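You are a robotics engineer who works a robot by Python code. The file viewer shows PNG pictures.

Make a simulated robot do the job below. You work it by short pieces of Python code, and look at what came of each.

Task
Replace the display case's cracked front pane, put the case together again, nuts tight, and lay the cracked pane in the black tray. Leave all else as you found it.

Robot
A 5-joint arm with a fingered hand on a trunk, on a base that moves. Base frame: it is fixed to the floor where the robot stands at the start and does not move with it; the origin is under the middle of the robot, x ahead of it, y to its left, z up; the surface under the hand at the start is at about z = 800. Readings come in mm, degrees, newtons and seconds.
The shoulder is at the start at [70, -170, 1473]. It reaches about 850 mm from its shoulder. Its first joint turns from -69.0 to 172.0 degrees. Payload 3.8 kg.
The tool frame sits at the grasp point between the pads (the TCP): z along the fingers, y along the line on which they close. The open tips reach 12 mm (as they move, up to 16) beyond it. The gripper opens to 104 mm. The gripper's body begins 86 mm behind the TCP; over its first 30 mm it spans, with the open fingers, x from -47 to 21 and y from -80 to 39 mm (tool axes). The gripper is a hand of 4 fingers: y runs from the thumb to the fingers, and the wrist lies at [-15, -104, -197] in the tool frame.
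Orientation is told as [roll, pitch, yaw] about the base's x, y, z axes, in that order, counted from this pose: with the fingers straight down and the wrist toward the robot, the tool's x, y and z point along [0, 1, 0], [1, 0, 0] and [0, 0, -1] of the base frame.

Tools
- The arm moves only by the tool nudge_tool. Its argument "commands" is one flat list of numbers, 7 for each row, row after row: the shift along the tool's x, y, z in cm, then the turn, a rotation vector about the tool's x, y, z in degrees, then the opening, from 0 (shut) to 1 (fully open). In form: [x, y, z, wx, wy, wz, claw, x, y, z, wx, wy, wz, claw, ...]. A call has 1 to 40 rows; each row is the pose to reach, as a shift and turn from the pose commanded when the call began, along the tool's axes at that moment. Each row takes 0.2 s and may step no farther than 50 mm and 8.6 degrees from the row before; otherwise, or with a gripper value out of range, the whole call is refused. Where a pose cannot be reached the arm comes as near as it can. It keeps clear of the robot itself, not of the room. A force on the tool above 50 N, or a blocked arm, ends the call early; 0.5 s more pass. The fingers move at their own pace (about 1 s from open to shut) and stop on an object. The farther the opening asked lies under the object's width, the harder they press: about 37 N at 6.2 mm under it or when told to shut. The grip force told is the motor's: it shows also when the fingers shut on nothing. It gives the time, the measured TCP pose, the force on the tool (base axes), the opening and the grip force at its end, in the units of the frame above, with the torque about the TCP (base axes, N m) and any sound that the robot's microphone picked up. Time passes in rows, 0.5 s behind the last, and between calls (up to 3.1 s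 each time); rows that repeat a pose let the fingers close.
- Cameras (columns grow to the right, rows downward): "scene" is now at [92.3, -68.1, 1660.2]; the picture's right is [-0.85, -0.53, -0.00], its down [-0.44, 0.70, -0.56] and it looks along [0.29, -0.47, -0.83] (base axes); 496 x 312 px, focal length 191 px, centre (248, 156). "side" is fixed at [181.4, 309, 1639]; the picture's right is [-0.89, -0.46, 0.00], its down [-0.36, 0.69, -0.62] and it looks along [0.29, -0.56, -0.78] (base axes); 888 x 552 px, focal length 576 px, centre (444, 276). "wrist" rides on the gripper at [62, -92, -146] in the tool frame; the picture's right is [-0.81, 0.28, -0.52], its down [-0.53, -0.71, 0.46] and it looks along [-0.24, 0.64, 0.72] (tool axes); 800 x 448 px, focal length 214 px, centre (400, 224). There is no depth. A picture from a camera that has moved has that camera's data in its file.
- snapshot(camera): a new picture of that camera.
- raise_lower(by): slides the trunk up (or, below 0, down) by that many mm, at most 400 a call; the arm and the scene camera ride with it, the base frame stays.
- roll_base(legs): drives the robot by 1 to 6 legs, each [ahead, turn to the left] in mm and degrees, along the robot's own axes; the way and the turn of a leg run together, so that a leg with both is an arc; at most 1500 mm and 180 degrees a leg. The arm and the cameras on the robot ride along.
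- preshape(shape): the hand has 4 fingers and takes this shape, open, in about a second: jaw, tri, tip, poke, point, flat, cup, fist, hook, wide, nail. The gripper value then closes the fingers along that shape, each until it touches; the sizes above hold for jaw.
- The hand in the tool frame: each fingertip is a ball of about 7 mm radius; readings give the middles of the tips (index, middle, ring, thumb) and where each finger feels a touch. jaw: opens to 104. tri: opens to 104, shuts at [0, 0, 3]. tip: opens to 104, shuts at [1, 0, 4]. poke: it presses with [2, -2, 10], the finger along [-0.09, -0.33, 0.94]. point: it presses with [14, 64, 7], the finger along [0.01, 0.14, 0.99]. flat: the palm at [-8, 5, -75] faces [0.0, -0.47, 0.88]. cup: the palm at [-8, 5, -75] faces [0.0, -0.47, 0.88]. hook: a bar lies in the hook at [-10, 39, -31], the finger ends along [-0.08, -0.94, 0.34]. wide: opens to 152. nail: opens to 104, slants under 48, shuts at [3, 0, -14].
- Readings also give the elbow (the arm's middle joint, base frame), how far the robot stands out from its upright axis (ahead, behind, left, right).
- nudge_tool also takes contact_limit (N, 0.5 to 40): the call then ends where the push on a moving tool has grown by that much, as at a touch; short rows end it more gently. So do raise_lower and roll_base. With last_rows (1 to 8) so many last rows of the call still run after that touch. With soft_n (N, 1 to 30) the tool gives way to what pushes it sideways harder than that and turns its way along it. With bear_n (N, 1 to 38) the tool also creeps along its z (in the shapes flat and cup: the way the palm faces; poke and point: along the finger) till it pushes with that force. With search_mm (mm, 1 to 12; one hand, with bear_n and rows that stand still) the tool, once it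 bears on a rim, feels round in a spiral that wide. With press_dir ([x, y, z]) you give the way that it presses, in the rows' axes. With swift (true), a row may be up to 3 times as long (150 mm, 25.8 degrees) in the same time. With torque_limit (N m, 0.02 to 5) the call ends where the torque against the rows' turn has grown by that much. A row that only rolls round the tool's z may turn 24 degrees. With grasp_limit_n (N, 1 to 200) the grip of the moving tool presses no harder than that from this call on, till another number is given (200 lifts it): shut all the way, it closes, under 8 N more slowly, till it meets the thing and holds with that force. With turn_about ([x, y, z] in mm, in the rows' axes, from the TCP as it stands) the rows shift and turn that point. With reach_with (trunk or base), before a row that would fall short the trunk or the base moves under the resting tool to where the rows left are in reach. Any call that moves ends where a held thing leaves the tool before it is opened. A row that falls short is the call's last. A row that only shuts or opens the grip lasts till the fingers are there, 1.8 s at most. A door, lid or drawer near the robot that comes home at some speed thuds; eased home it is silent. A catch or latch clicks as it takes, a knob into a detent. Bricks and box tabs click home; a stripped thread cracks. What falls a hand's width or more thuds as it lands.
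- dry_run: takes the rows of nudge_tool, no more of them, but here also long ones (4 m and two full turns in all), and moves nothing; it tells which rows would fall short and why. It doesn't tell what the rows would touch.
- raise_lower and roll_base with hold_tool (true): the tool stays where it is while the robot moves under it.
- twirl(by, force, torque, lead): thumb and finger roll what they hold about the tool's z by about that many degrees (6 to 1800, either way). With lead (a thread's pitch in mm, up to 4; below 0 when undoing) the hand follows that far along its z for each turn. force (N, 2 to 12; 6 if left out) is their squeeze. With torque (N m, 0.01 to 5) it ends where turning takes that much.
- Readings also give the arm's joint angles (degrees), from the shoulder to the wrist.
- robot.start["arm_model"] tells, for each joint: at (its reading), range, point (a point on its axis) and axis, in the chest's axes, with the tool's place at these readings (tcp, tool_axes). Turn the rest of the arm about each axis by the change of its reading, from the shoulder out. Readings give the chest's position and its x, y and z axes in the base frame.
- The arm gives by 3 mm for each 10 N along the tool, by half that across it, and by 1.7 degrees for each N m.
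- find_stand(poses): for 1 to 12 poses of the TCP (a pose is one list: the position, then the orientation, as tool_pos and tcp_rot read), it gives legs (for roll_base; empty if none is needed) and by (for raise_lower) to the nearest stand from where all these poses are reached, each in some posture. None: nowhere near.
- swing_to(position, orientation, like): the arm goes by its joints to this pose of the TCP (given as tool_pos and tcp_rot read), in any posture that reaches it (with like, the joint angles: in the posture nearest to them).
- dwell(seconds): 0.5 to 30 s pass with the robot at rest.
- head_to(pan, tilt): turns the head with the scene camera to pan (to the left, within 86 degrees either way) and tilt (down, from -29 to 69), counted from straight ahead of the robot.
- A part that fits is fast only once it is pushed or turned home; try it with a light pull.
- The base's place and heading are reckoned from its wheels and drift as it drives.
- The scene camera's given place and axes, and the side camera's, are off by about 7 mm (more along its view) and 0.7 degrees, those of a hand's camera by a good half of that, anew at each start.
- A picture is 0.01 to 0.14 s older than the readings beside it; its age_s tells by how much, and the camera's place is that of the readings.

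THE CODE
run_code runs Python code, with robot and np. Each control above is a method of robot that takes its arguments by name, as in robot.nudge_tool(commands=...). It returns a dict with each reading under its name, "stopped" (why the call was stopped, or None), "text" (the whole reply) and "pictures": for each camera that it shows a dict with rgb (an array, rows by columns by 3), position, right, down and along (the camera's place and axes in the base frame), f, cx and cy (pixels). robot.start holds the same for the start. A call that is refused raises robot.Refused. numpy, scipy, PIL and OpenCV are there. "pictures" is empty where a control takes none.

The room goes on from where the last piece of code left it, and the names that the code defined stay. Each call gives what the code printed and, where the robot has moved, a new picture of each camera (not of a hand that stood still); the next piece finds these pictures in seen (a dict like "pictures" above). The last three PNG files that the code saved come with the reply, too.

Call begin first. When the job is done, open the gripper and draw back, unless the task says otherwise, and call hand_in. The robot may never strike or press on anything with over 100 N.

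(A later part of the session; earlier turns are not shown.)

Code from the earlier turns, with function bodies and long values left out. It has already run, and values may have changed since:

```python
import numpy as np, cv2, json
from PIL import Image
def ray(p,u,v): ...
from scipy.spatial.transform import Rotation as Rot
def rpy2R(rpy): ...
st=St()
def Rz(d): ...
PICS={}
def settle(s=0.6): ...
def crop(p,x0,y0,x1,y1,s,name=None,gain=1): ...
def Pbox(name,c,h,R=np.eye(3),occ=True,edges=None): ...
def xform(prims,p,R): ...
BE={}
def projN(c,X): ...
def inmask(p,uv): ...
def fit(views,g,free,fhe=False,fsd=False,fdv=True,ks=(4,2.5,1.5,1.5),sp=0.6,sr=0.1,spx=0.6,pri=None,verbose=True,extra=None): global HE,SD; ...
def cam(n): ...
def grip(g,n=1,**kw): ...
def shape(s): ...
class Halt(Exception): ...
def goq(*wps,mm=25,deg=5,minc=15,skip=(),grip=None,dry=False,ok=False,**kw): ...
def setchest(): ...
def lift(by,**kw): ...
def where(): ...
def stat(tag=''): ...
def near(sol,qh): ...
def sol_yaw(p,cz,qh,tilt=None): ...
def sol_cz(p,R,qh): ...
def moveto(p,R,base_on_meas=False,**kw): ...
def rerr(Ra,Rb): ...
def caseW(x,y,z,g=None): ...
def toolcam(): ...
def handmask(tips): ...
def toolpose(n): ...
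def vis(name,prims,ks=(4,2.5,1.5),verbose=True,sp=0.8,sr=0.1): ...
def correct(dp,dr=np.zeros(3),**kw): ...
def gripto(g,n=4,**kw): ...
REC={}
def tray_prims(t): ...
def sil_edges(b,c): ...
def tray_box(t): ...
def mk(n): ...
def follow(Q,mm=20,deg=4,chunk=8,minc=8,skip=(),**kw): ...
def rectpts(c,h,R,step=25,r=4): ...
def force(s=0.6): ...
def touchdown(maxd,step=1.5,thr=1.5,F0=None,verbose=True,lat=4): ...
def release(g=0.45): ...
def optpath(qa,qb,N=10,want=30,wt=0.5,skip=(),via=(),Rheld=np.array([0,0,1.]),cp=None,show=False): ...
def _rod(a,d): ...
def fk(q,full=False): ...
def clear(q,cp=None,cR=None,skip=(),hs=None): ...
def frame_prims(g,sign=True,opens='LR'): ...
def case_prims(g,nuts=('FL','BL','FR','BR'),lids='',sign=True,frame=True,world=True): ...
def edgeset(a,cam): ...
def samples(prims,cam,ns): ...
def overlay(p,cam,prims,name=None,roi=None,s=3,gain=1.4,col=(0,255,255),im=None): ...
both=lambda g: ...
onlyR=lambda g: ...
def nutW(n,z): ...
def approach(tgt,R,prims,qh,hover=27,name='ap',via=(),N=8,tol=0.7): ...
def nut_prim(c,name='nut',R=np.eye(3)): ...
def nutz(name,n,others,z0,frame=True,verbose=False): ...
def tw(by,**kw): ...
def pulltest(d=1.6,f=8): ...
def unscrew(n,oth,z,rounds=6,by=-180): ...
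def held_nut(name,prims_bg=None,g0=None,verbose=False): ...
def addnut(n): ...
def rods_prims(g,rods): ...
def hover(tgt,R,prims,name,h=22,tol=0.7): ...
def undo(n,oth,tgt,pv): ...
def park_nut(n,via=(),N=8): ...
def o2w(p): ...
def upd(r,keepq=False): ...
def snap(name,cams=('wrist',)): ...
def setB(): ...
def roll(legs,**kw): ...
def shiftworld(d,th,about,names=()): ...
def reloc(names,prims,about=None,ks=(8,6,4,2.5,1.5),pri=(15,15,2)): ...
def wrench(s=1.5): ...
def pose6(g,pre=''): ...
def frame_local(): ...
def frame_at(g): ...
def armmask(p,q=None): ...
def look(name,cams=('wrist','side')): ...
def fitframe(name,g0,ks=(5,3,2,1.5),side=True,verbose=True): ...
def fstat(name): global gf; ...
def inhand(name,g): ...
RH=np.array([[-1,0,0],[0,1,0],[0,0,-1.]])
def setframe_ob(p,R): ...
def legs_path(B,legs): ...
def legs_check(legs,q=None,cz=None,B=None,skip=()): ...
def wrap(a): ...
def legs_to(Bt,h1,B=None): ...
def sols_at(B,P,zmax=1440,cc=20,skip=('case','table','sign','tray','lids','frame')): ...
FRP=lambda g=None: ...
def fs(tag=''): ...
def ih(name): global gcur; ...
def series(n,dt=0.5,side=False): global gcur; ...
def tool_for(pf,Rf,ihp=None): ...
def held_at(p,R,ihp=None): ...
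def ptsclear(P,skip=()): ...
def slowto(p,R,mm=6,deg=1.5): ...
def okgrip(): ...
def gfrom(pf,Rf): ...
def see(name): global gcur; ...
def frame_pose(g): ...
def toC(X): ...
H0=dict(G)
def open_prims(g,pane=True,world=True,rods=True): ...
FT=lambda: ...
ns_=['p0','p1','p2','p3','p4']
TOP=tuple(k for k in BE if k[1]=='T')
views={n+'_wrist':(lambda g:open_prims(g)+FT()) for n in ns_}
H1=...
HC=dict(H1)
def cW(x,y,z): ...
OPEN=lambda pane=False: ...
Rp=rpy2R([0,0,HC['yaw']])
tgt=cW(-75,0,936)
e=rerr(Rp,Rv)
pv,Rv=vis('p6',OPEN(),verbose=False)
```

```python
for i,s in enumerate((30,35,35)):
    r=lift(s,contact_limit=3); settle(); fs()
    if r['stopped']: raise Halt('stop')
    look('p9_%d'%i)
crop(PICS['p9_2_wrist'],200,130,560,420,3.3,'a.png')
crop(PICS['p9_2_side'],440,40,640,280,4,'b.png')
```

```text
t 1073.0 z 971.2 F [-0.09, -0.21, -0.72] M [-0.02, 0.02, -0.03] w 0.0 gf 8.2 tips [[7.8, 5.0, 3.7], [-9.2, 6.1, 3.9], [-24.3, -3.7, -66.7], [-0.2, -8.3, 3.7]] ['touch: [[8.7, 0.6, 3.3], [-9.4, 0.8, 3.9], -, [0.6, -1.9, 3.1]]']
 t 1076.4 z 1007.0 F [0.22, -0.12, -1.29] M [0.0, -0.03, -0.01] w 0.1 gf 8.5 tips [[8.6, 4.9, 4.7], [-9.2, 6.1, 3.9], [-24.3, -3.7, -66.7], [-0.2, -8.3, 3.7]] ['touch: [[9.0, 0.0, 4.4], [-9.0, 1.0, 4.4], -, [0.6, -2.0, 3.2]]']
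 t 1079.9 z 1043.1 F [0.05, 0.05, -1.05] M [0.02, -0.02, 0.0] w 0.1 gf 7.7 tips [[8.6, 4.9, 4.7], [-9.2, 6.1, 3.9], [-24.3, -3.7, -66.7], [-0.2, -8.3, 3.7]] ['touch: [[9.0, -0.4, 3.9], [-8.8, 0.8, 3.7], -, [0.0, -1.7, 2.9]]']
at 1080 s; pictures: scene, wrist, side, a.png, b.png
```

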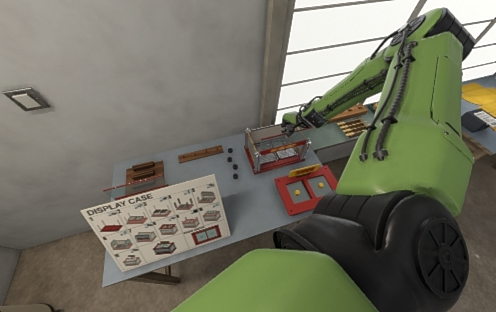

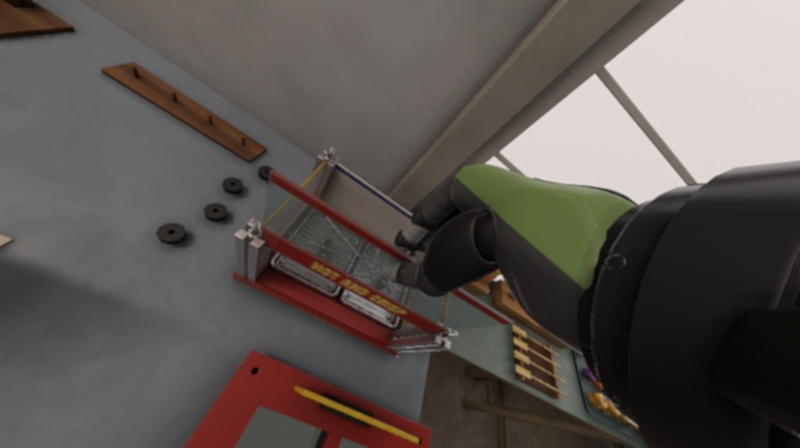

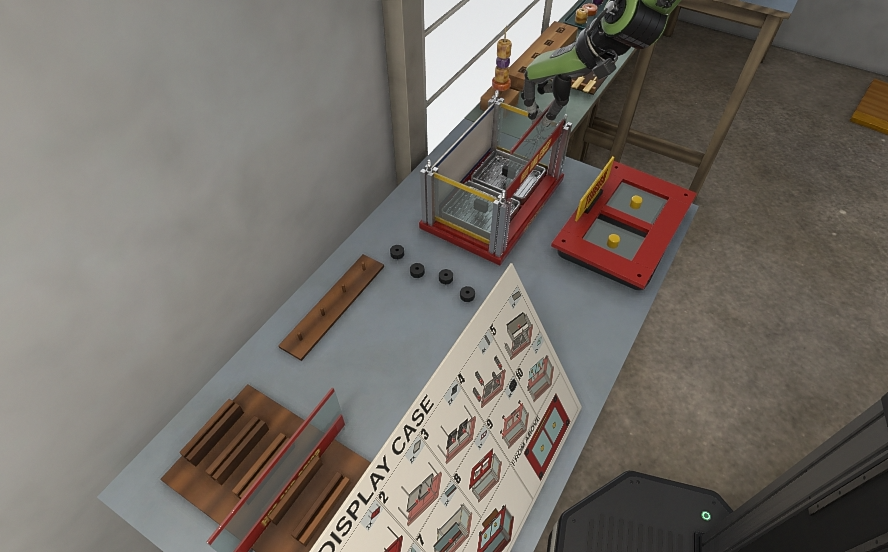

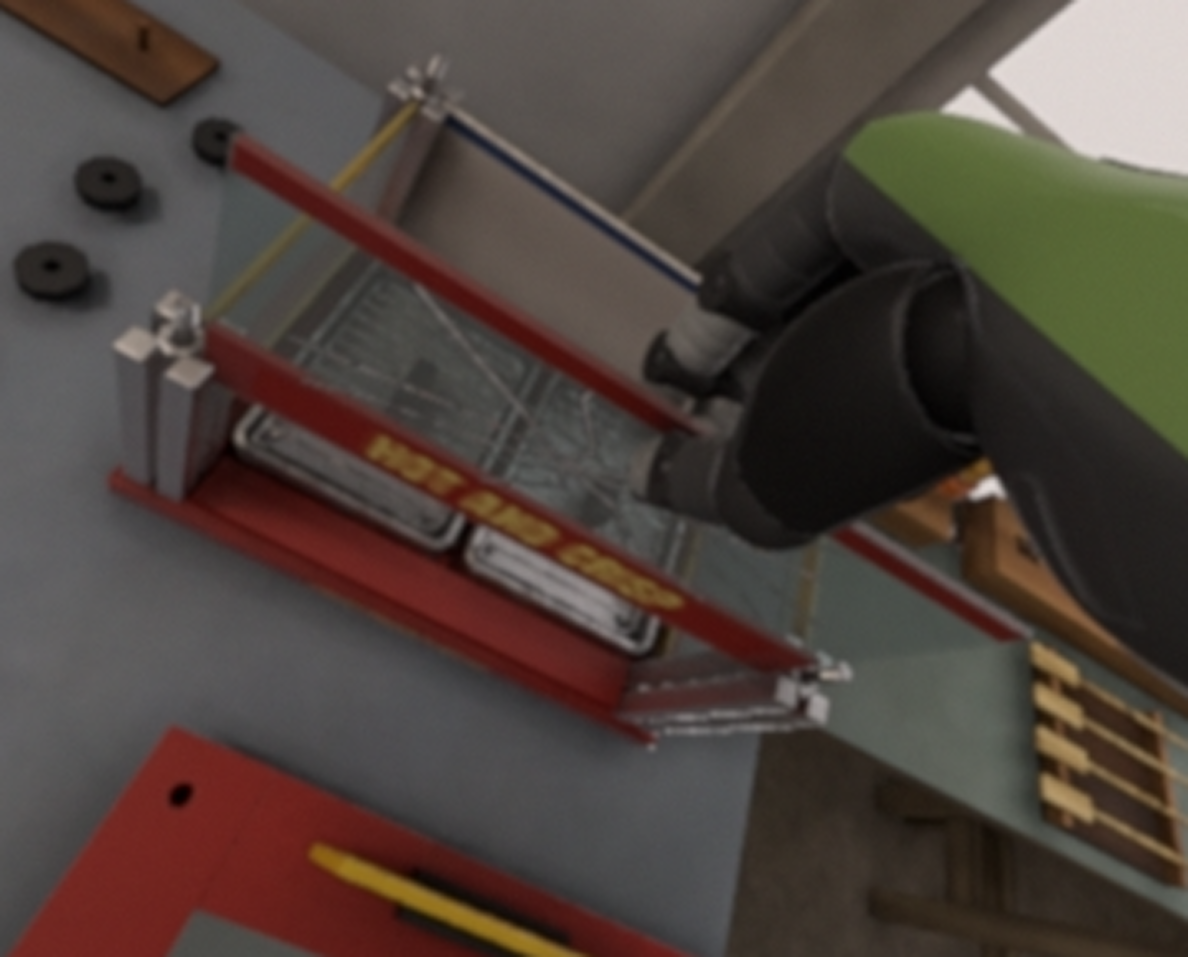

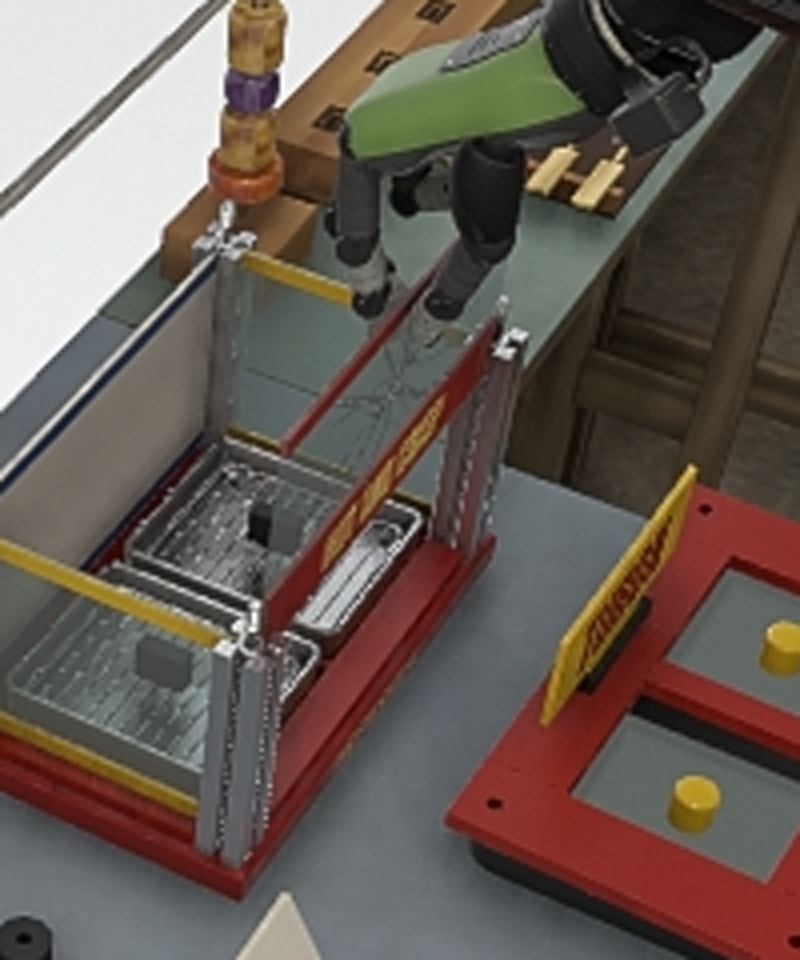

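```python
PN=dict(W=117.,H=120.,sh=8.,bh=33.,pt=1.6)
def pane_local(g):
    return [Pbox('ptop',[0,0,-g['sh']/2],[g['pt'],g['W'],g['sh']/2],edges='sil'),
            Pbox('pband',[0,0,-g['H']+g['bh']/2],[g['pt'],g['W'],g['bh']/2],edges='sil')]
def pane_pose(g):
    p,R=pose6(g); return p,R@Rz(HC['yaw'])
def pane_at(g): 
    gg=dict(PN); gg.update(g); return xform(pane_local(gg),*pane_pose(g))
n='p9_2'; pv,Rv=toolpose(n+'_wrist'); pt0=pv+[0,0,13]
g0=dict(PN,x=pt0[0]-.5,y=pt0[1],z=pt0[2],rx=0,ry=0,rz=0)
v={n+s:(lambda g:pane_at(g)+OPEN()) for s in('_wrist','_side')}
g1=fit(v,g0,['x','y','z','rx','ry','rz','W','H','sh','bh'],ks=(4,3,2,1.5,1.5),pri=dict(x=2,y=2,z=2,rx=1,ry=1,rz=1,W=2,H=8,sh=2,bh=5))
overlay(PICS[n+'_wrist'],cam(n+'_wrist'),pane_at(g1)+OPEN(),'a.png',(220,140,540,380),4);
overlay(PICS[n+'_side'],cam(n+'_side'),pane_at(g1)+OPEN(),'b.png',(480,80,600,230),7);
```

```text
x=409.36(0.81) y=-492.41(1.77) z=1052.00(1.26) rx=0.05(0.40) ry=-0.50(0.59) rz=0.10(0.22) W=118.34(1.44) H=114.66(2.78) sh=3.61(0.32) bh=27.22(1.05)
   p9_2_wrist 205 / 212 med 0.19 [-0.42, 0.34, -0.03, 0.07, 0.14, -0.02]
   p9_2_side 220 / 231 med 0.20
at 1080 s; pictures: a.png, b.png
```

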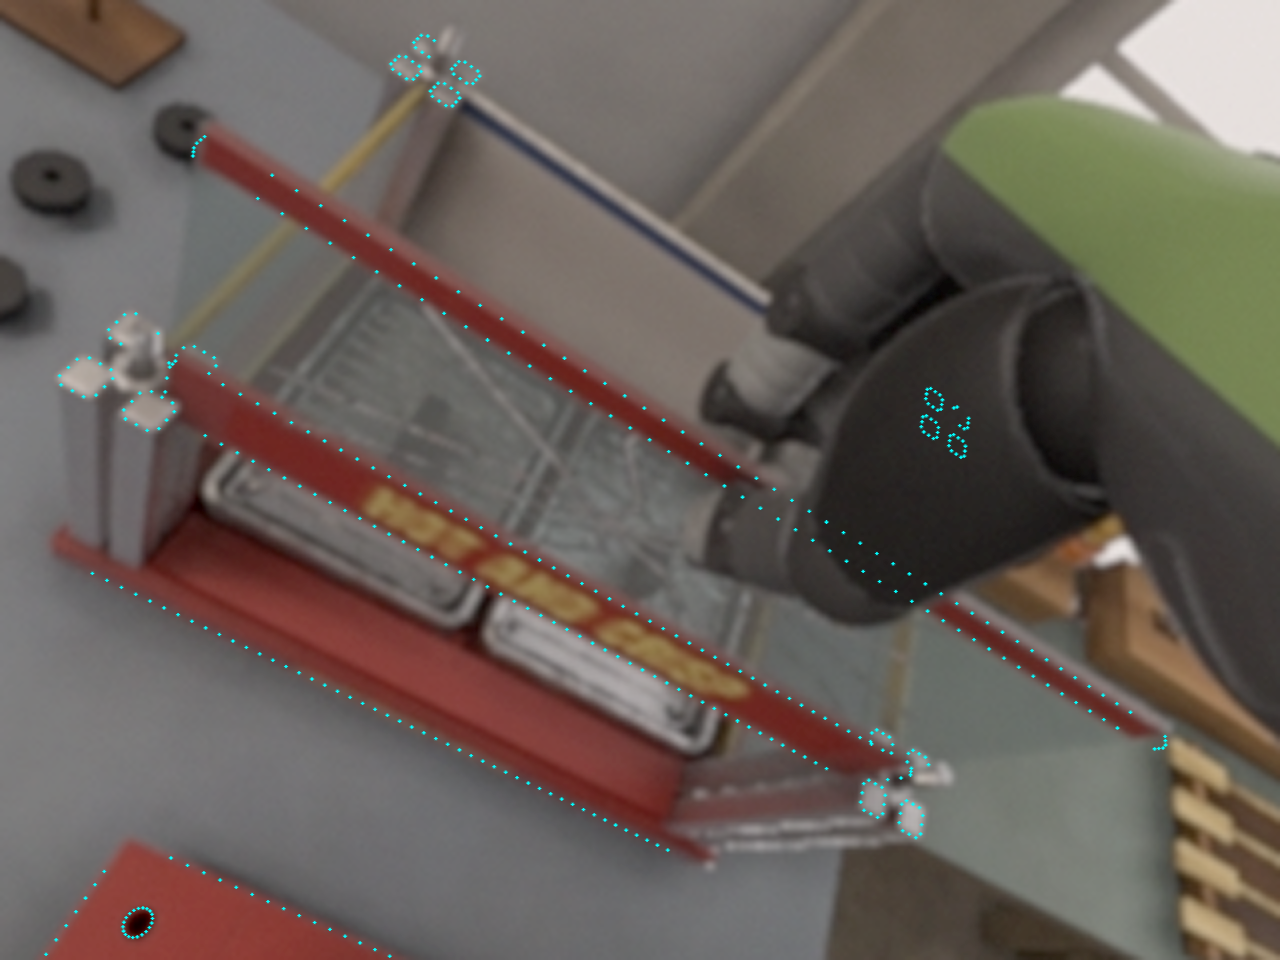

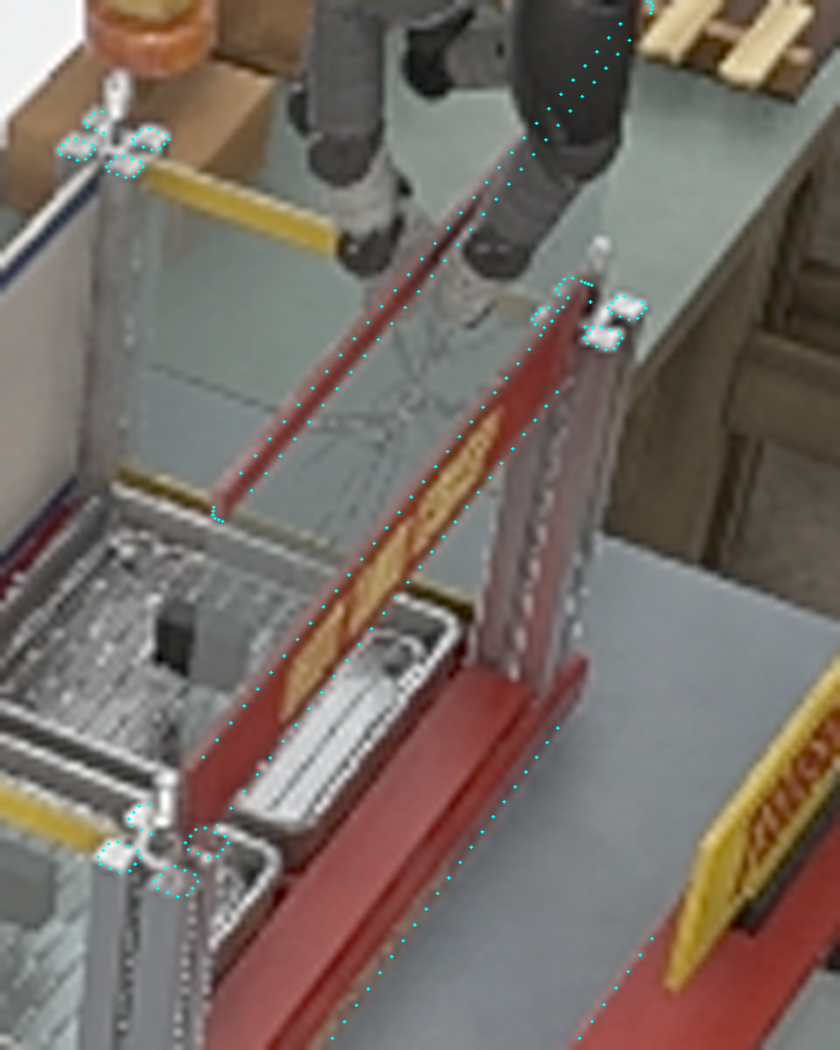

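```python
def pane_local(g):
    E=('FT','FD','FL','FR')
    return [Pbox('ptop',[-g['pt'],0,-g['sh']/2],[.01,g['W'],g['sh']/2],edges=E,occ=False),
            Pbox('pband',[-g['pt'],0,-g['H']+g['bh']/2],[.01,g['W'],g['bh']/2],edges=E,occ=True)]
for i,s in enumerate((10,8,8,14)):
    r=lift(s,contact_limit=3); settle(); fs()
    if r['stopped']: raise Halt('stop')
    look('pa_%d'%i)
ims=[crop(PICS['pa_%d_wrist'%i],230,160,530,380,2,None,1.4) for i in range(4)]
Image.fromarray(np.vstack([np.hstack(ims[:2]),np.hstack(ims[2:])])).save('a.png')
crop(PICS['pa_3_side'],440,20,640,280,4,'b.png'); print(st.cz)
```

```text
t 1081.7 z 1052.6 F [0.5, -0.12, -0.52] M [-0.05, -0.02, -0.01] w 0.1 gf 8.1 tips [[8.6, 4.9, 4.7], [-9.2, 6.1, 3.9], [-24.3, -3.7, -66.7], [-0.2, -8.3, 3.7]] ['touch: [[9.5, 0.6, 3.3], [-8.8, 0.7, 3.7], -, [0.3, -2.7, 2.7]]']
 t 1083.3 z 1060.3 F [-0.1, 0.14, -1.21] M [0.01, 0.03, 0.01] w 0.3 gf 7.7 tips [[8.6, 4.9, 4.7], [-9.2, 6.1, 3.9], [-24.3, -3.7, -66.7], [-0.2, -8.3, 3.7]] ['touch: [[8.9, 0.3, 4.5], [-8.5, 1.6, 3.6], -, [0.4, -1.5, 3.4]]']
 t 1084.8 z 1067.5 F [0.0, 0.14, -1.12] M [0.04, -0.02, -0.03] w 0.3 gf 7.8 tips [[8.6, 4.9, 4.7], [-9.2, 6.1, 3.9], [-24.3, -3.7, -66.7], [-0.2, -8.3, 3.7]] ['touch: [[9.0, 0.0, 4.9], [-9.4, 1.4, 3.8], -, [1.8, -2.4, 3.5]]']
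 t 1086.9 z 1082.9 F [-0.09, 0.08, -1.08] M [0.03, 0.02, -0.02] w 0.2 gf 7.8 tips [[8.2, 5.0, 4.7], [-7.7, 6.0, 3.6], [-24.3, -3.7, -66.7], [-0.2, -7.7, 3.6]] ['touch: [[7.7, -0.2, 4.1], [-7.8, 0.8, 2.1], -, [0.5, -1.6, 2.3]]']
1476.8680923155312
at 1087 s; pictures: scene, wrist, side, a.png, b.png
```

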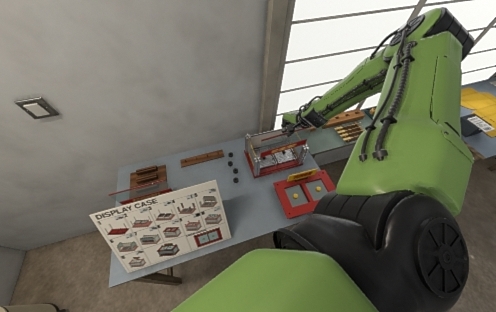

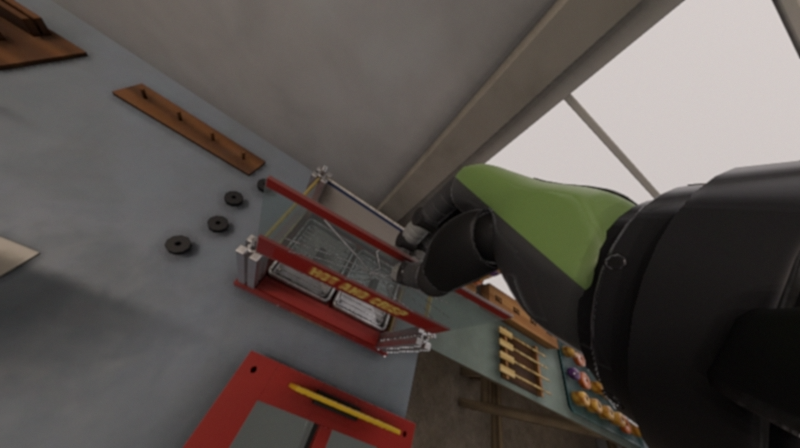

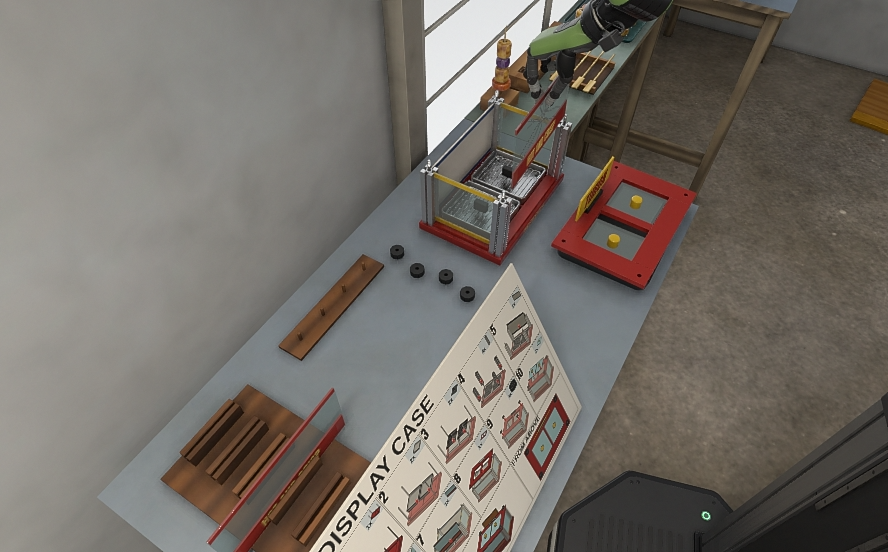

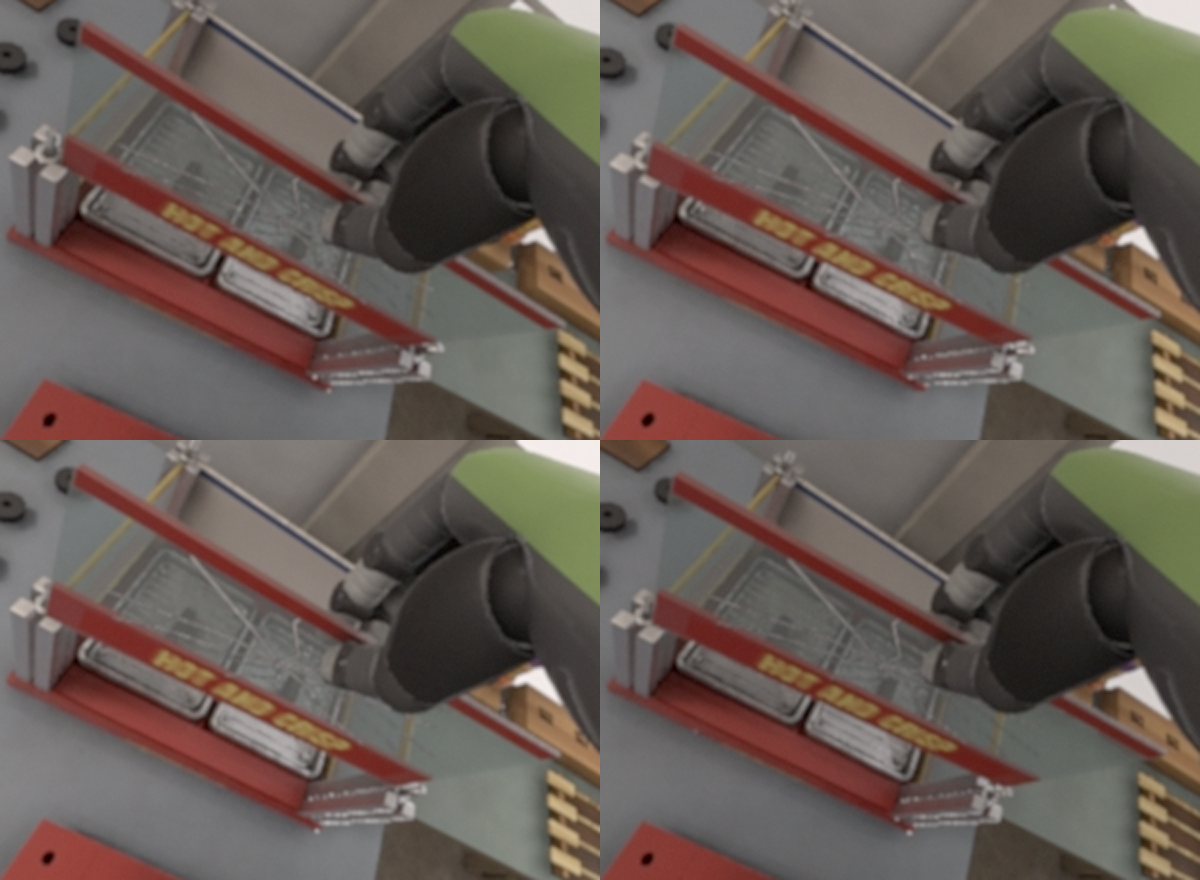

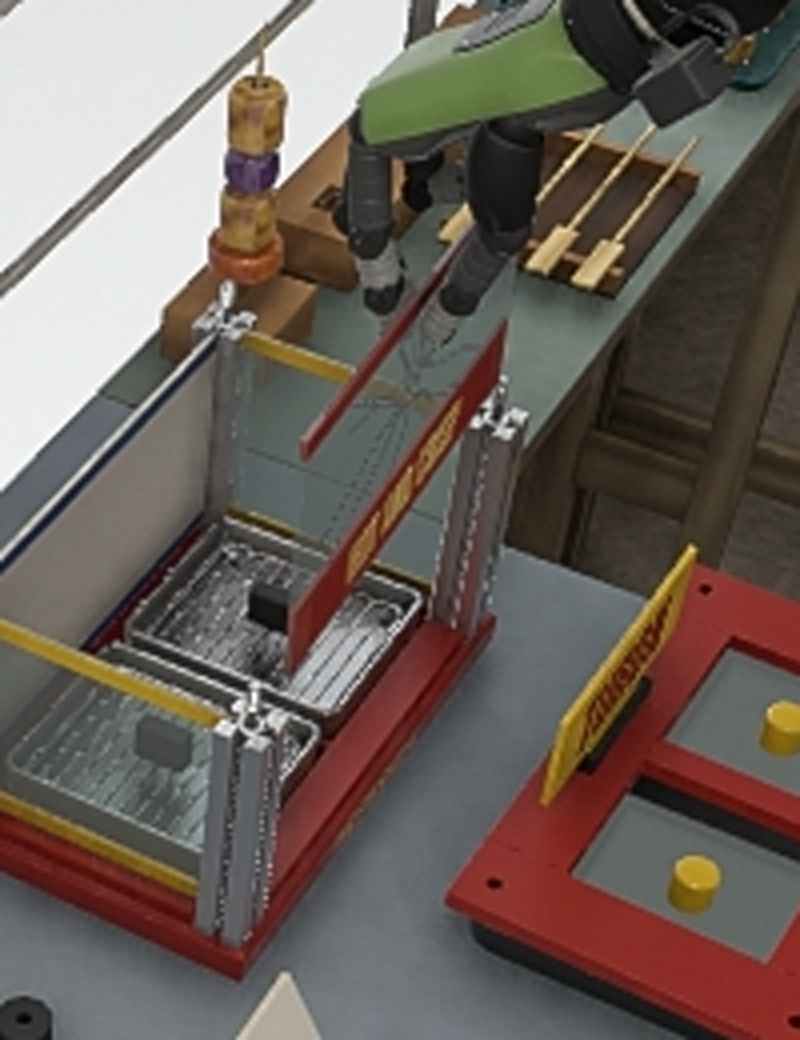

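```python
names=['p9_0','p9_1','p9_2','pa_0','pa_2','pa_3']
# pane pose relative to the tool, per view
RPI=np.array([[0,1,0],[1,0,0],[0,0,-1.]])  # pane axes in tool axes (columns): x->tool y, y->tool x, z->-tool z
def pane_in(g,n,k=''):
    pt,Rt=toolpose(n+'_wrist'); gg=dict(PN); gg.update({a:g[a] for a in PN if a in g})
    p=np.array([g['x'+k],g['y'+k],g['z']]); R=Rot.from_rotvec(np.radians([g['rx'+k],g['ry'+k],g['rz'+k]])).as_matrix()@RPI
    return xform(pane_local(gg),pt+Rt@p,Rt@R)
for n in names: fit({n+'_wrist':lambda g:OPEN()},{},[],ks=(3,2,1.5),sp=0.8,sr=0.1,verbose=False)
TP={n:toolpose(n+'_wrist') for n in names}
def pane_in(g,tp,k=''):
    pt,Rt=tp; gg=dict(PN); gg.update({a:g[a] for a in PN if a in g})
    p=np.array([g['x'+k],g['y'+k],g['z']]); R=Rot.from_rotvec(np.radians([g['rx'+k],g['ry'+k],g['rz'+k]])).as_matrix()@RPI
    return xform(pane_local(gg),pt+Rt@p,Rt@R)
g0=dict(PN,z=-12.5); g0.update(W=117,H=120,sh=8,bh=30); pri=dict(z=1.5,W=2,H=5,sh=2,bh=4); v={}
for i,n in enumerate(names):
    k=str(i); free_=i>3
    g0.update({'x'+k:0,'y'+k:-.7,'rx'+k:0,'ry'+k:(1.5 if free_ else 0),'rz'+k:0}); pri.update({'x'+k:2,'y'+k:.4,'rx'+k:3 if free_ else .4,'ry'+k:3 if free_ else .5,'rz'+k:2 if free_ else .5})
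    for s in('_wrist','_side'): v[n+s]=(lambda g,n=n,k=k:pane_in(g,TP[n],k)+OPEN())
g2=fit(v,g0,list(pri),ks=(5,3,2,1.5,1.5),pri=pri)
overlay(PICS['pa_3_wrist'],cam('pa_3_wrist'),v['pa_3_wrist'](g2),'a.png',(220,140,540,380),4);
overlay(PICS['pa_3_side'],cam('pa_3_side'),v['pa_3_side'](g2),'b.png',(480,70,600,220),7);
```

```text
z=-13.37(0.28) W=116.43(0.38) H=119.42(3.15) sh=8.16(0.13) bh=30.37(3.14) x0=0.15(0.59) y0=-0.70(0.23) rx0=-1.28(0.21) ry0=0.12(0.34) rz0=0.15(0.21) x1=0.27(0.62) y1=-0.76(0.24) rx1=0.49(0.22) ry1=0.11(0.36) rz1=0.08(0.24) x2=1.58(0.65) y2=-0.68(0.24) rx2=0.50(0.22) ry2=-0.14(0.32) rz2=0.06(0.21) x3=1.81(0.64) y3=-0.70(0.24) rx3=0.26(0.22) ry3=-0.02(0.29) rz3=0.03(0.19) x4=0.62(0.64) y4=-0.28(0.26) rx4=0.80(0.23) ry4=1.86(0.35) rz4=-2.59(0.20) x5=1.10(1.46) y5=-0.21(0.27) rx5=2.84(0.25) ry5=-1.20(0.59) rz5=-1.97(0.40)
   p9_0_wrist 167 / 192 med 0.24 [-1.07, -0.19, 0.62, 0.02, 0.04, -0.02]
   p9_0_side 200 / 211 med 0.20 
   p9_1_wrist 160 / 185 med 0.15 [-0.83, 1.07, -0.32, 0.12, 0.05, -0.06]
   p9_1_side 197 / 212 med 0.18 
   p9_2_wrist 174 / 189 med 0.18 [-0.55, 0.27, -0.1, 0.09, 0.1, -0.02]
   p9_2_side 199 / 216 med 0.18 
   pa_0_wrist 181 / 193 med 0.16 [-0.2, -0.48, -0.24, 0.1, 0.12, -0.05]
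   pa_0_side 202 / 216 med 0.18 
   pa_2_wrist 191 / 197 med 0.18 [-0.54, 0.42, -0.31, 0.09, 0.12, 0.03]
   pa_2_side 206 / 215 med 0.22 
   pa_3_wrist 189 / 201 med 0.17 [-0.38, 0.02, -0.34, 0.09, 0.1, 0.02]
   pa_3_side 200 / 215 med 0.19
at 1087 s; pictures: a.png, b.png
```

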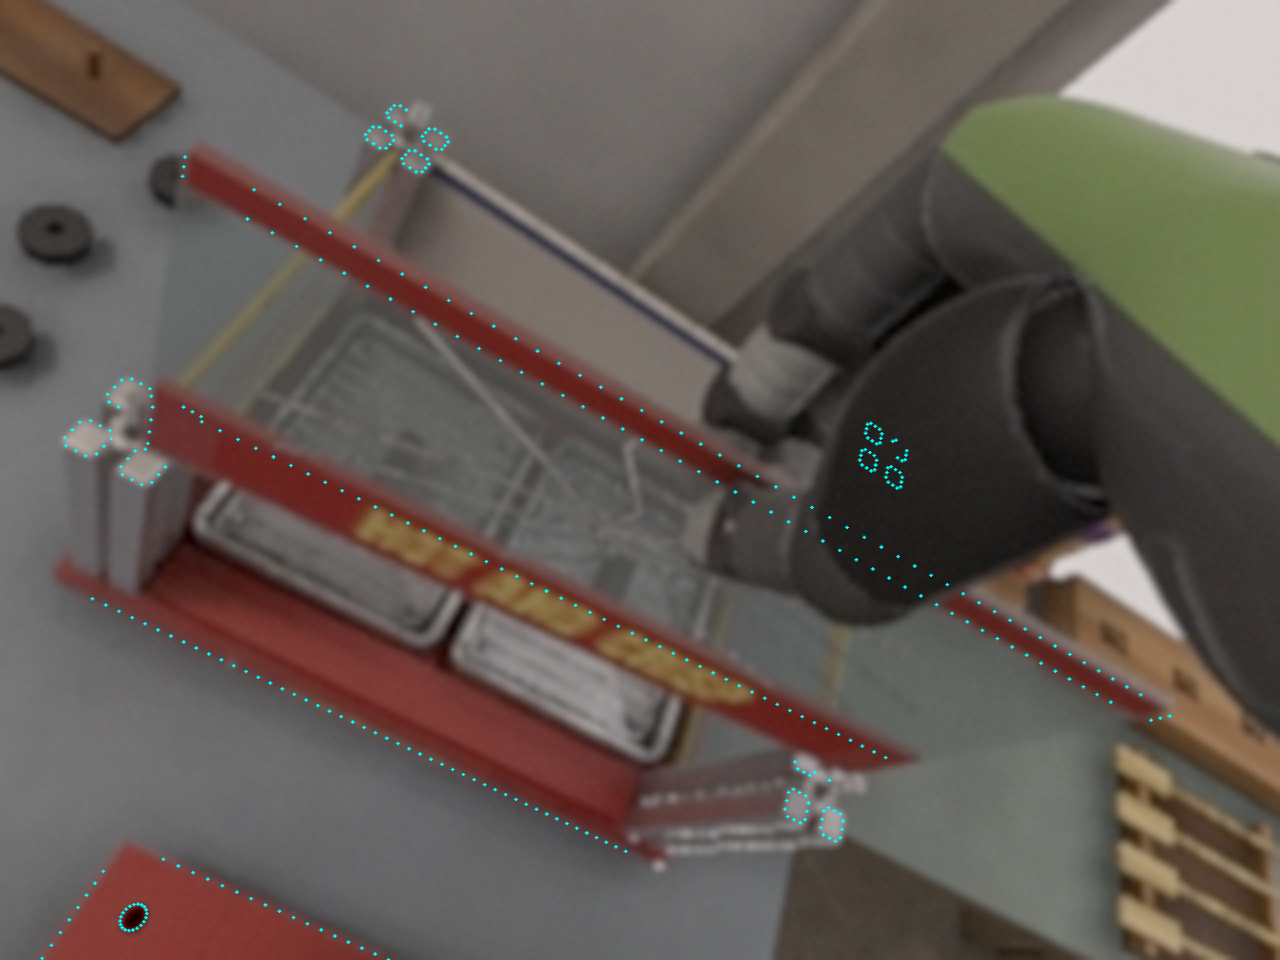

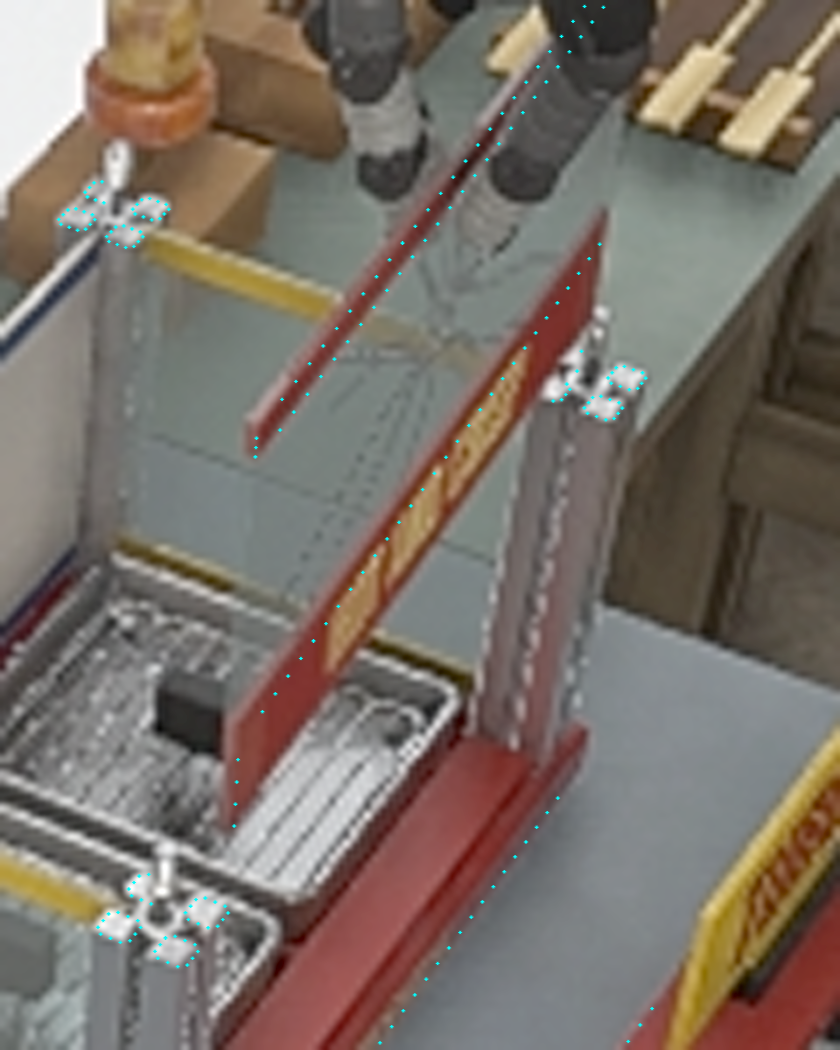

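```python
from scipy.ndimage import gaussian_filter, map_coordinates
from scipy.optimize import minimize
PN=dict(W=116.5,H=120.,sh=8.,bh=30.,pt=1.6)
def redimg(p):
    if 'red' not in p:
        a=p['rgb'].astype(float); f=np.clip((a[...,0]-np.minimum(a[...,2],a[...,1]*1.0))/(a[...,0]+25),0,0.6); p['red']={s:gaussian_filter(f,s) for s in (3,1.6,0.8,0.4)}
    return p['red']
def pane_edges(d):
    W,H,sh,bh,pt=[d[k] for k in('W','H','sh','bh','pt')]; ys=np.linspace(-W+4,W-4,40); X=[];N=[];w=[]
    for z,s,ww in((0,-1,.6),(-sh,1,1),(-H+bh,-1,.6),(-H,1,1)):
        X+=[[-pt,y,z] for y in ys]; N+=[[0,0,s]]*len(ys); w+=[ww]*len(ys)
    for s in(-1,1):
        for z in list(np.linspace(-H+4,-H+bh-4,8))+[-sh*.35,-sh*.65]: X.append([-pt,s*W,z]); N.append([0,-s,0]); w.append(1)
    return np.array(X),np.array(N,float),np.array(w)
def pane_tool(g):
    R=Rot.from_rotvec(np.radians([g['rx'],g['ry'],g['rz']])).as_matrix()@RPI
    return np.array([0,g['y'],3.5])+R@[0,g['a'],g['d']],R       # top centre; a: along, d: pinch depth under the top
def pane_world(g,tp): p,R=pane_tool(g); return tp[0]+tp[1]@p,tp[1]@R
def contrast(n,p,R,d,s):
    P=PICS[n]; c=cam(n); X,N,w=pane_edges(d); Xw=p+X@R.T; uv=projN(c,Xw)[0]
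    T_=np.cross(N,[1,0,0])@R.T; tg=projN(c,Xw+T_*.1)[0]-uv; tg/=np.linalg.norm(tg,axis=1)[:,None]; nr=np.c_[-tg[:,1],tg[:,0]]
    nr*=np.sign(((projN(c,Xw+N@R.T*.1)[0]-uv)*nr).sum(1))[:,None]
    key=('vis',id(d) if 0 else 0)
    if P.get('_v') is None:
        Hh,Wd=P['rgb'].shape[:2]; ok=(uv[:,0]>4)&(uv[:,0]<Wd-4)&(uv[:,1]>4)&(uv[:,1]<Hh-4); ok[ok]&=~inmask(P,uv[ok]); P['_v']=ok
    I=redimg(P)[s]; dd=max(s*.7,.6); f=lambda u:map_coordinates(I,[u[:,1]-.5,u[:,0]-.5],order=3 if s<1 and 0 else 1,mode='nearest')
    return ((f(uv+nr*dd)-f(uv-nr*dd))*w*P['_v']).sum()
PG0=dict(y=-.6,a=0.,d=16.8,rx=0.,ry=0.,rz=0.)
def panefit(name,g0=None,cams=('wrist','side'),pri=dict(y=1.,a=3.,d=1.5,rx=8.,ry=5.,rz=4.),ss=(3,1.6,0.8),multi=True,tp=None):
    g=dict(g0 or PG0); gp=dict(g); tp=tp or toolpose(name+'_wrist'); ks=list(pri); sg=np.array([pri[k] for k in ks]); x0=np.array([g[k] for k in ks]); x=x0.copy()
    def cost(x,s):
        gg=dict(g); gg.update(zip(ks,x)); p,R=pane_world(gg,tp); d=dict(PN); d.update({k:gg[k] for k in PN if k in gg})
        return -sum(contrast(name+'_'+c,p,R,d,s) for c in cams)+0.15*(((x-x0)/sg)**2).sum()
    for c in cams: PICS[name+'_'+c]['_v']=None
    if multi and 'rx' in ks:
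        cand=[]
        for a in np.arange(-10,10.1,2):
            for b in(-3,0,3):
                xx=x0.copy(); xx[ks.index('rx')]+=a; xx[ks.index('rz')]+=b; cand.append((cost(xx,3),xx))
        x=min(cand,key=lambda t:t[0])[1]
    for s in ss:
        for c in cams: PICS[name+'_'+c]['_v']=None
        r=minimize(cost,x,args=(s,),method='Powell',options=dict(xtol=.02,ftol=1e-4,direc=np.diag(np.minimum(sg,2)*.3))); x=r.x
    g.update(zip(ks,map(float,x))); g['score']=-r.fun; return g
def pane_ov(name,g,c='wrist',file='a.png',roi=None,s=4,extra=[]):
    p,R=pane_world(g,toolpose(name+'_wrist')); d=dict(PN); d.update({k:g[k] for k in PN if k in g}); X=pane_edges(d)[0]; uv=projN(cam(name+'_'+c),p+X@R.T)[0]
    roi=roi or (int(max(uv[:,0].min()-30,0)),int(max(uv[:,1].min()-30,0)),int(min(uv[:,0].max()+30,PICS[name+'_'+c]['rgb'].shape[1])),int(min(uv[:,1].max()+30,PICS[name+'_'+c]['rgb'].shape[0])))
    im=overlay(PICS[name+'_'+c],cam(name+'_'+c),extra,None,roi,s) if extra else np.ascontiguousarray(crop(PICS[name+'_'+c],*roi,s,None,1.4))
    for u,v in uv: cv2.circle(im,(int(((u-roi[0])*s-.5)*16),int(((v-roi[1])*s-.5)*16)),18,(0,255,0),-1,cv2.LINE_AA,4)
    Image.fromarray(im).save(file)
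rd=lambda g:{k:round(float(v),2) for k,v in g.items()}
for n in ['p9_0','p9_1','p9_2','pa_0','pa_1','pa_2','pa_3']:
    if n=='pa_1': fit({n+'_wrist':lambda g:OPEN()},{},[],ks=(3,2,1.5),sp=0.8,sr=0.1,verbose=False)
    g=panefit(n); print(n,rd(g))
g=panefit('pa_3',dict(g,**PN),pri=dict(y=1,a=3,d=1.5,rx=8,ry=5,rz=4,W=2,H=5,sh=2,bh=4),multi=False); print(rd(g))
pane_ov('pa_3',g); pane_ov('pa_3',g,'side','b.png',s=7)
```

```text
p9_0 {'y': -0.04, 'a': 0.72, 'd': 16.08, 'rx': -0.88, 'ry': 1.26, 'rz': -0.3, 'score': 16.97}
p9_1 {'y': -0.3, 'a': 0.1, 'd': 16.45, 'rx': -0.64, 'ry': 1.18, 'rz': -0.49, 'score': 25.31}
p9_2 {'y': -0.34, 'a': 0.87, 'd': 16.54, 'rx': -0.71, 'ry': 0.28, 'rz': -0.1, 'score': 28.5}
pa_0 {'y': -0.17, 'a': 1.0, 'd': 16.14, 'rx': -0.84, 'ry': 0.47, 'rz': -0.19, 'score': 29.77}
pa_1 {'y': -0.04, 'a': 1.21, 'd': 15.96, 'rx': 1.6, 'ry': 1.53, 'rz': -2.28, 'score': 29.69}
pa_2 {'y': -0.1, 'a': 1.43, 'd': 15.96, 'rx': 1.64, 'ry': 1.41, 'rz': -2.2, 'score': 29.99}
pa_3 {'y': -0.23, 'a': 0.58, 'd': 16.22, 'rx': 1.67, 'ry': -0.45, 'rz': -2.37, 'score': 29.78}
{'y': 0.25, 'a': 1.16, 'd': 15.59, 'rx': 2.34, 'ry': -0.39, 'rz': -2.33, 'score': 32.9, 'W': 115.95, 'H': 118.43, 'sh': 9.02, 'bh': 34.81, 'pt': 1.6}
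at 1087 s; pictures: a.png, b.png
```

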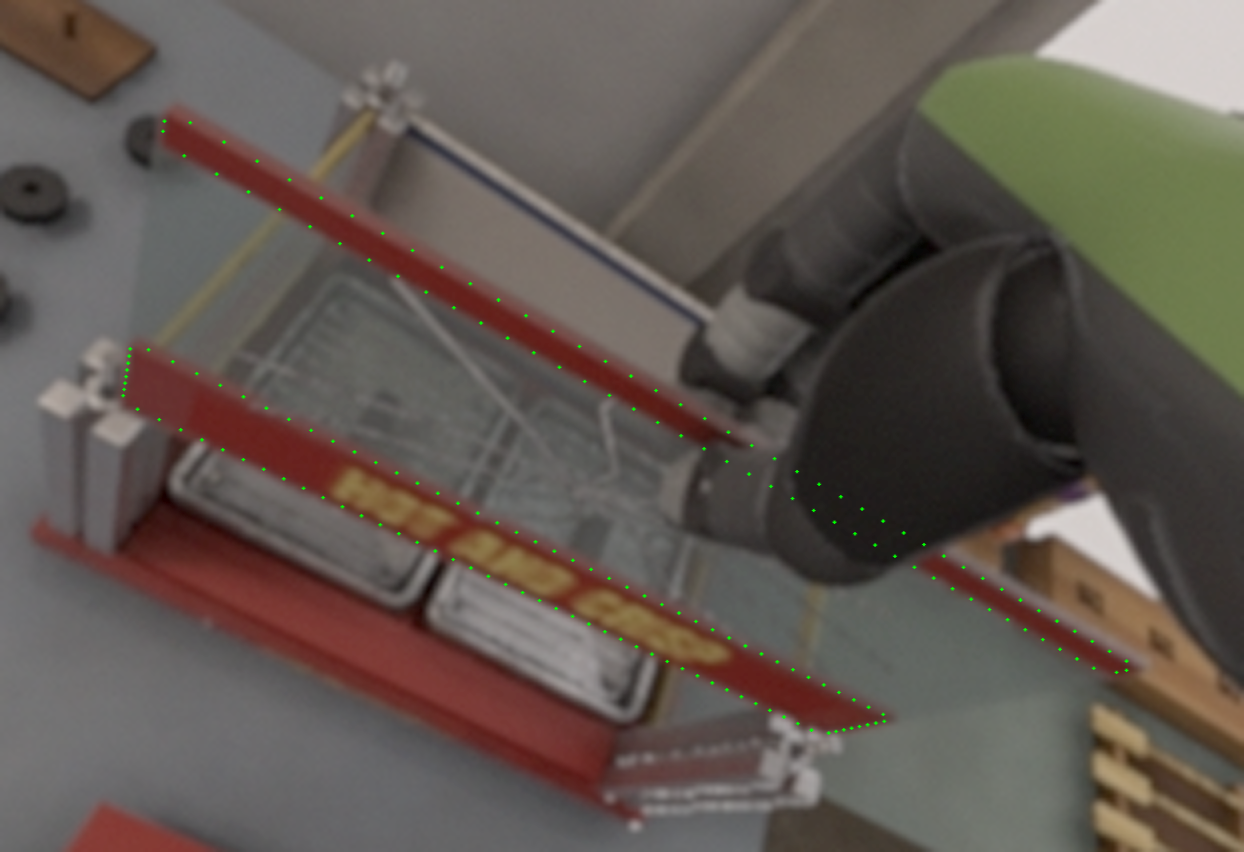

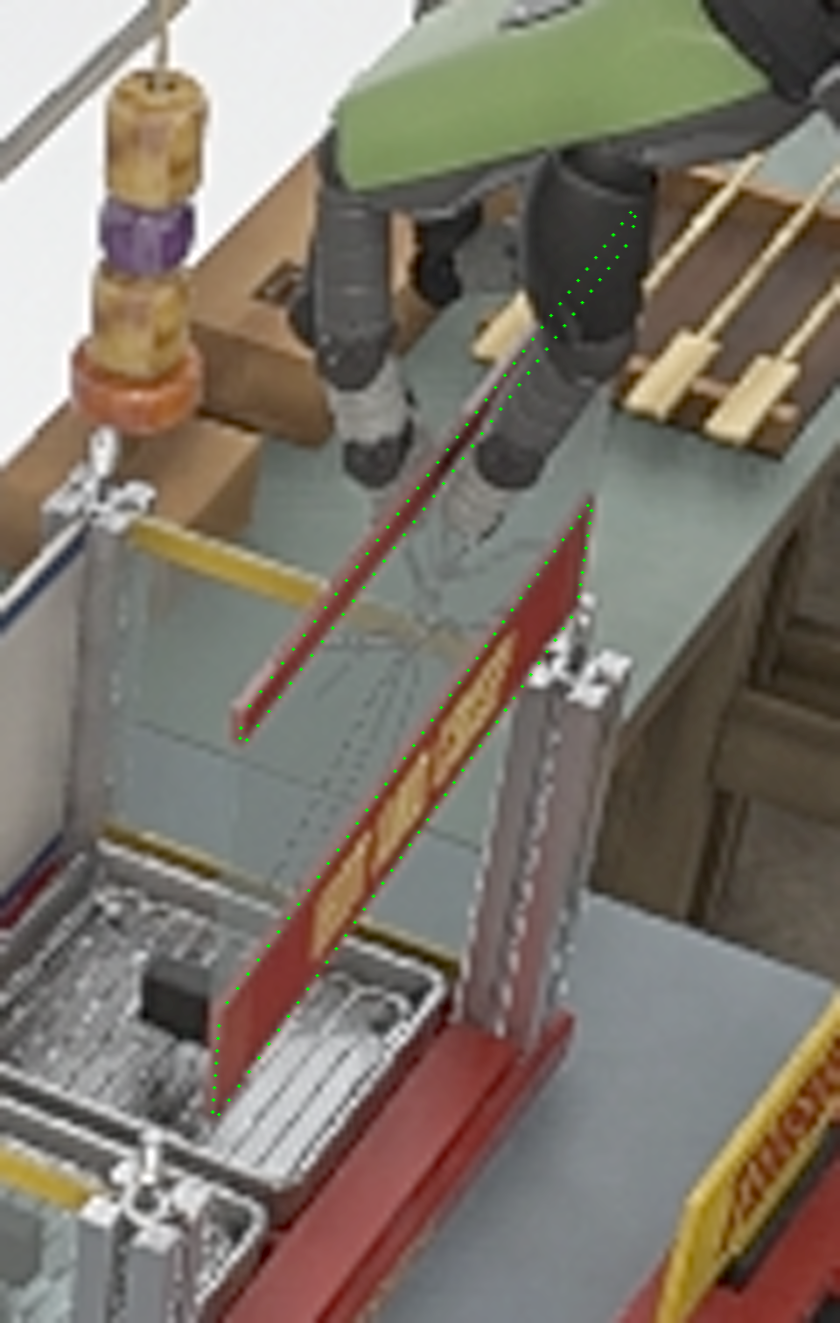

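```python
PN=dict(W=116.,H=118.5,sh=9.,bh=34.8,pt=1.6)
gp={k:g[k] for k in PG0}
def pseries(n,dt=1.5):
    global gp
    for i in range(n):
        upd(robot.dwell(seconds=dt),True); look('s',('wrist',))
        gp=panefit('s',{k:gp[k] for k in PG0},cams=('wrist',),multi=False,pri=dict(y=.5,a=2,d=.5,rx=8.,ry=5.,rz=4.)); p,R=pane_tool(gp)
        print(st.r['time_s'],rd(gp),'bottom ends (tool)',p+R@[0,116,-118.5],p+R@[0,-116,-118.5])
pseries(12)
def on_x(p,u,v,x):
    o,d=ray(p,u,v); o=Rz(HC['yaw']).T@(o-[HC['cx'],HC['cy'],0]); d=Rz(HC['yaw']).T@d; return o+d*(x-o[0])/d[0]
c=cam('p8_wrist'); 
for u,v in[(160,410),(193,417),(97,385),(100,405)]: print(on_x(c,200+u/3.3,130+v/3.3,-87),on_x(c,200+u/3.3,130+v/3.3,-90.5))
```

```text
1088.4 {'y': 0.11, 'a': 0.78, 'd': 15.54, 'rx': 2.34, 'ry': 0.44, 'rz': -2.07, 'score': 16.4} bottom ends (tool) [117.43  -8.3  105.39] [-114.42    0.04  107.35]
1089.9 {'y': 0.09, 'a': 0.67, 'd': 15.52, 'rx': 2.33, 'ry': 0.49, 'rz': -2.1, 'score': 16.4} bottom ends (tool) [117.39  -8.37 105.31] [-114.45    0.09  107.46]
1091.4 {'y': 0.06, 'a': 0.53, 'd': 15.54, 'rx': 2.31, 'ry': 0.52, 'rz': -2.04, 'score': 16.49} bottom ends (tool) [117.3   -8.24 105.23] [-114.54   -0.03  107.5 ]
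1092.9 {'y': 0.28, 'a': 0.6, 'd': 15.69, 'rx': 2.63, 'ry': 0.49, 'rz': -0.76, 'score': 16.59} bottom ends (tool) [117.44  -5.97 105.16] [-114.53   -2.94  107.22]
1094.4 {'y': 0.31, 'a': 0.55, 'd': 15.74, 'rx': 2.66, 'ry': 0.5, 'rz': -0.78, 'score': 16.7} bottom ends (tool) [117.4   -6.02 105.09] [-114.57   -2.92  107.19]
1095.9 {'y': 0.34, 'a': 0.54, 'd': 15.75, 'rx': 2.68, 'ry': 0.47, 'rz': -0.77, 'score': 16.85} bottom ends (tool) [117.33  -6.01 105.15] [-114.64   -2.94  107.11]
1097.4 {'y': 0.28, 'a': 0.54, 'd': 15.75, 'rx': 2.93, 'ry': 0.73, 'rz': -1.66, 'score': 16.57} bottom ends (tool) [117.72  -8.33 104.53] [-114.16   -1.69  107.67]
1098.9 {'y': 0.25, 'a': 0.48, 'd': 15.77, 'rx': 2.97, 'ry': 0.74, 'rz': -1.68, 'score': 16.56} bottom ends (tool) [117.66  -8.47 104.49] [-114.22   -1.73  107.65]
1100.4 {'y': 0.23, 'a': 0.62, 'd': 15.79, 'rx': 3.1, 'ry': 0.1, 'rz': -0.21, 'score': 16.81} bottom ends (tool) [116.79  -5.74 105.85] [-115.21   -4.91  106.27]
1101.9 {'y': 0.18, 'a': 0.29, 'd': 15.83, 'rx': 3.11, 'ry': 0.13, 'rz': -0.27, 'score': 16.81} bottom ends (tool) [116.5   -5.94 105.74] [-115.5    -4.84  106.29]
1103.4 {'y': 0.12, 'a': 0.58, 'd': 15.83, 'rx': 3.61, 'ry': -0.08, 'rz': 0.36, 'score': 17.29} bottom ends (tool) [116.46  -5.62 106.16] [-115.54   -7.06  105.78]
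1104.9 {'y': 0.1, 'a': 0.68, 'd': 15.83, 'rx': 3.62, 'ry': -0.12, 'rz': 0.39, 'score': 17.06} bottom ends (tool) [116.48  -5.59 106.24] [-115.52   -7.15  105.69]
[-87.   121.55 819.53] [-90.5  119.04 830.96]
[-87.   110.86 828.44] [-90.5  108.8  839.48]
[-87.   142.42 812.72] [-90.5  139.01 824.44]
[-87.   142.34 794.83] [-90.5  138.93 807.32]
at 1105 s; pictures: scene, wrist, side
```

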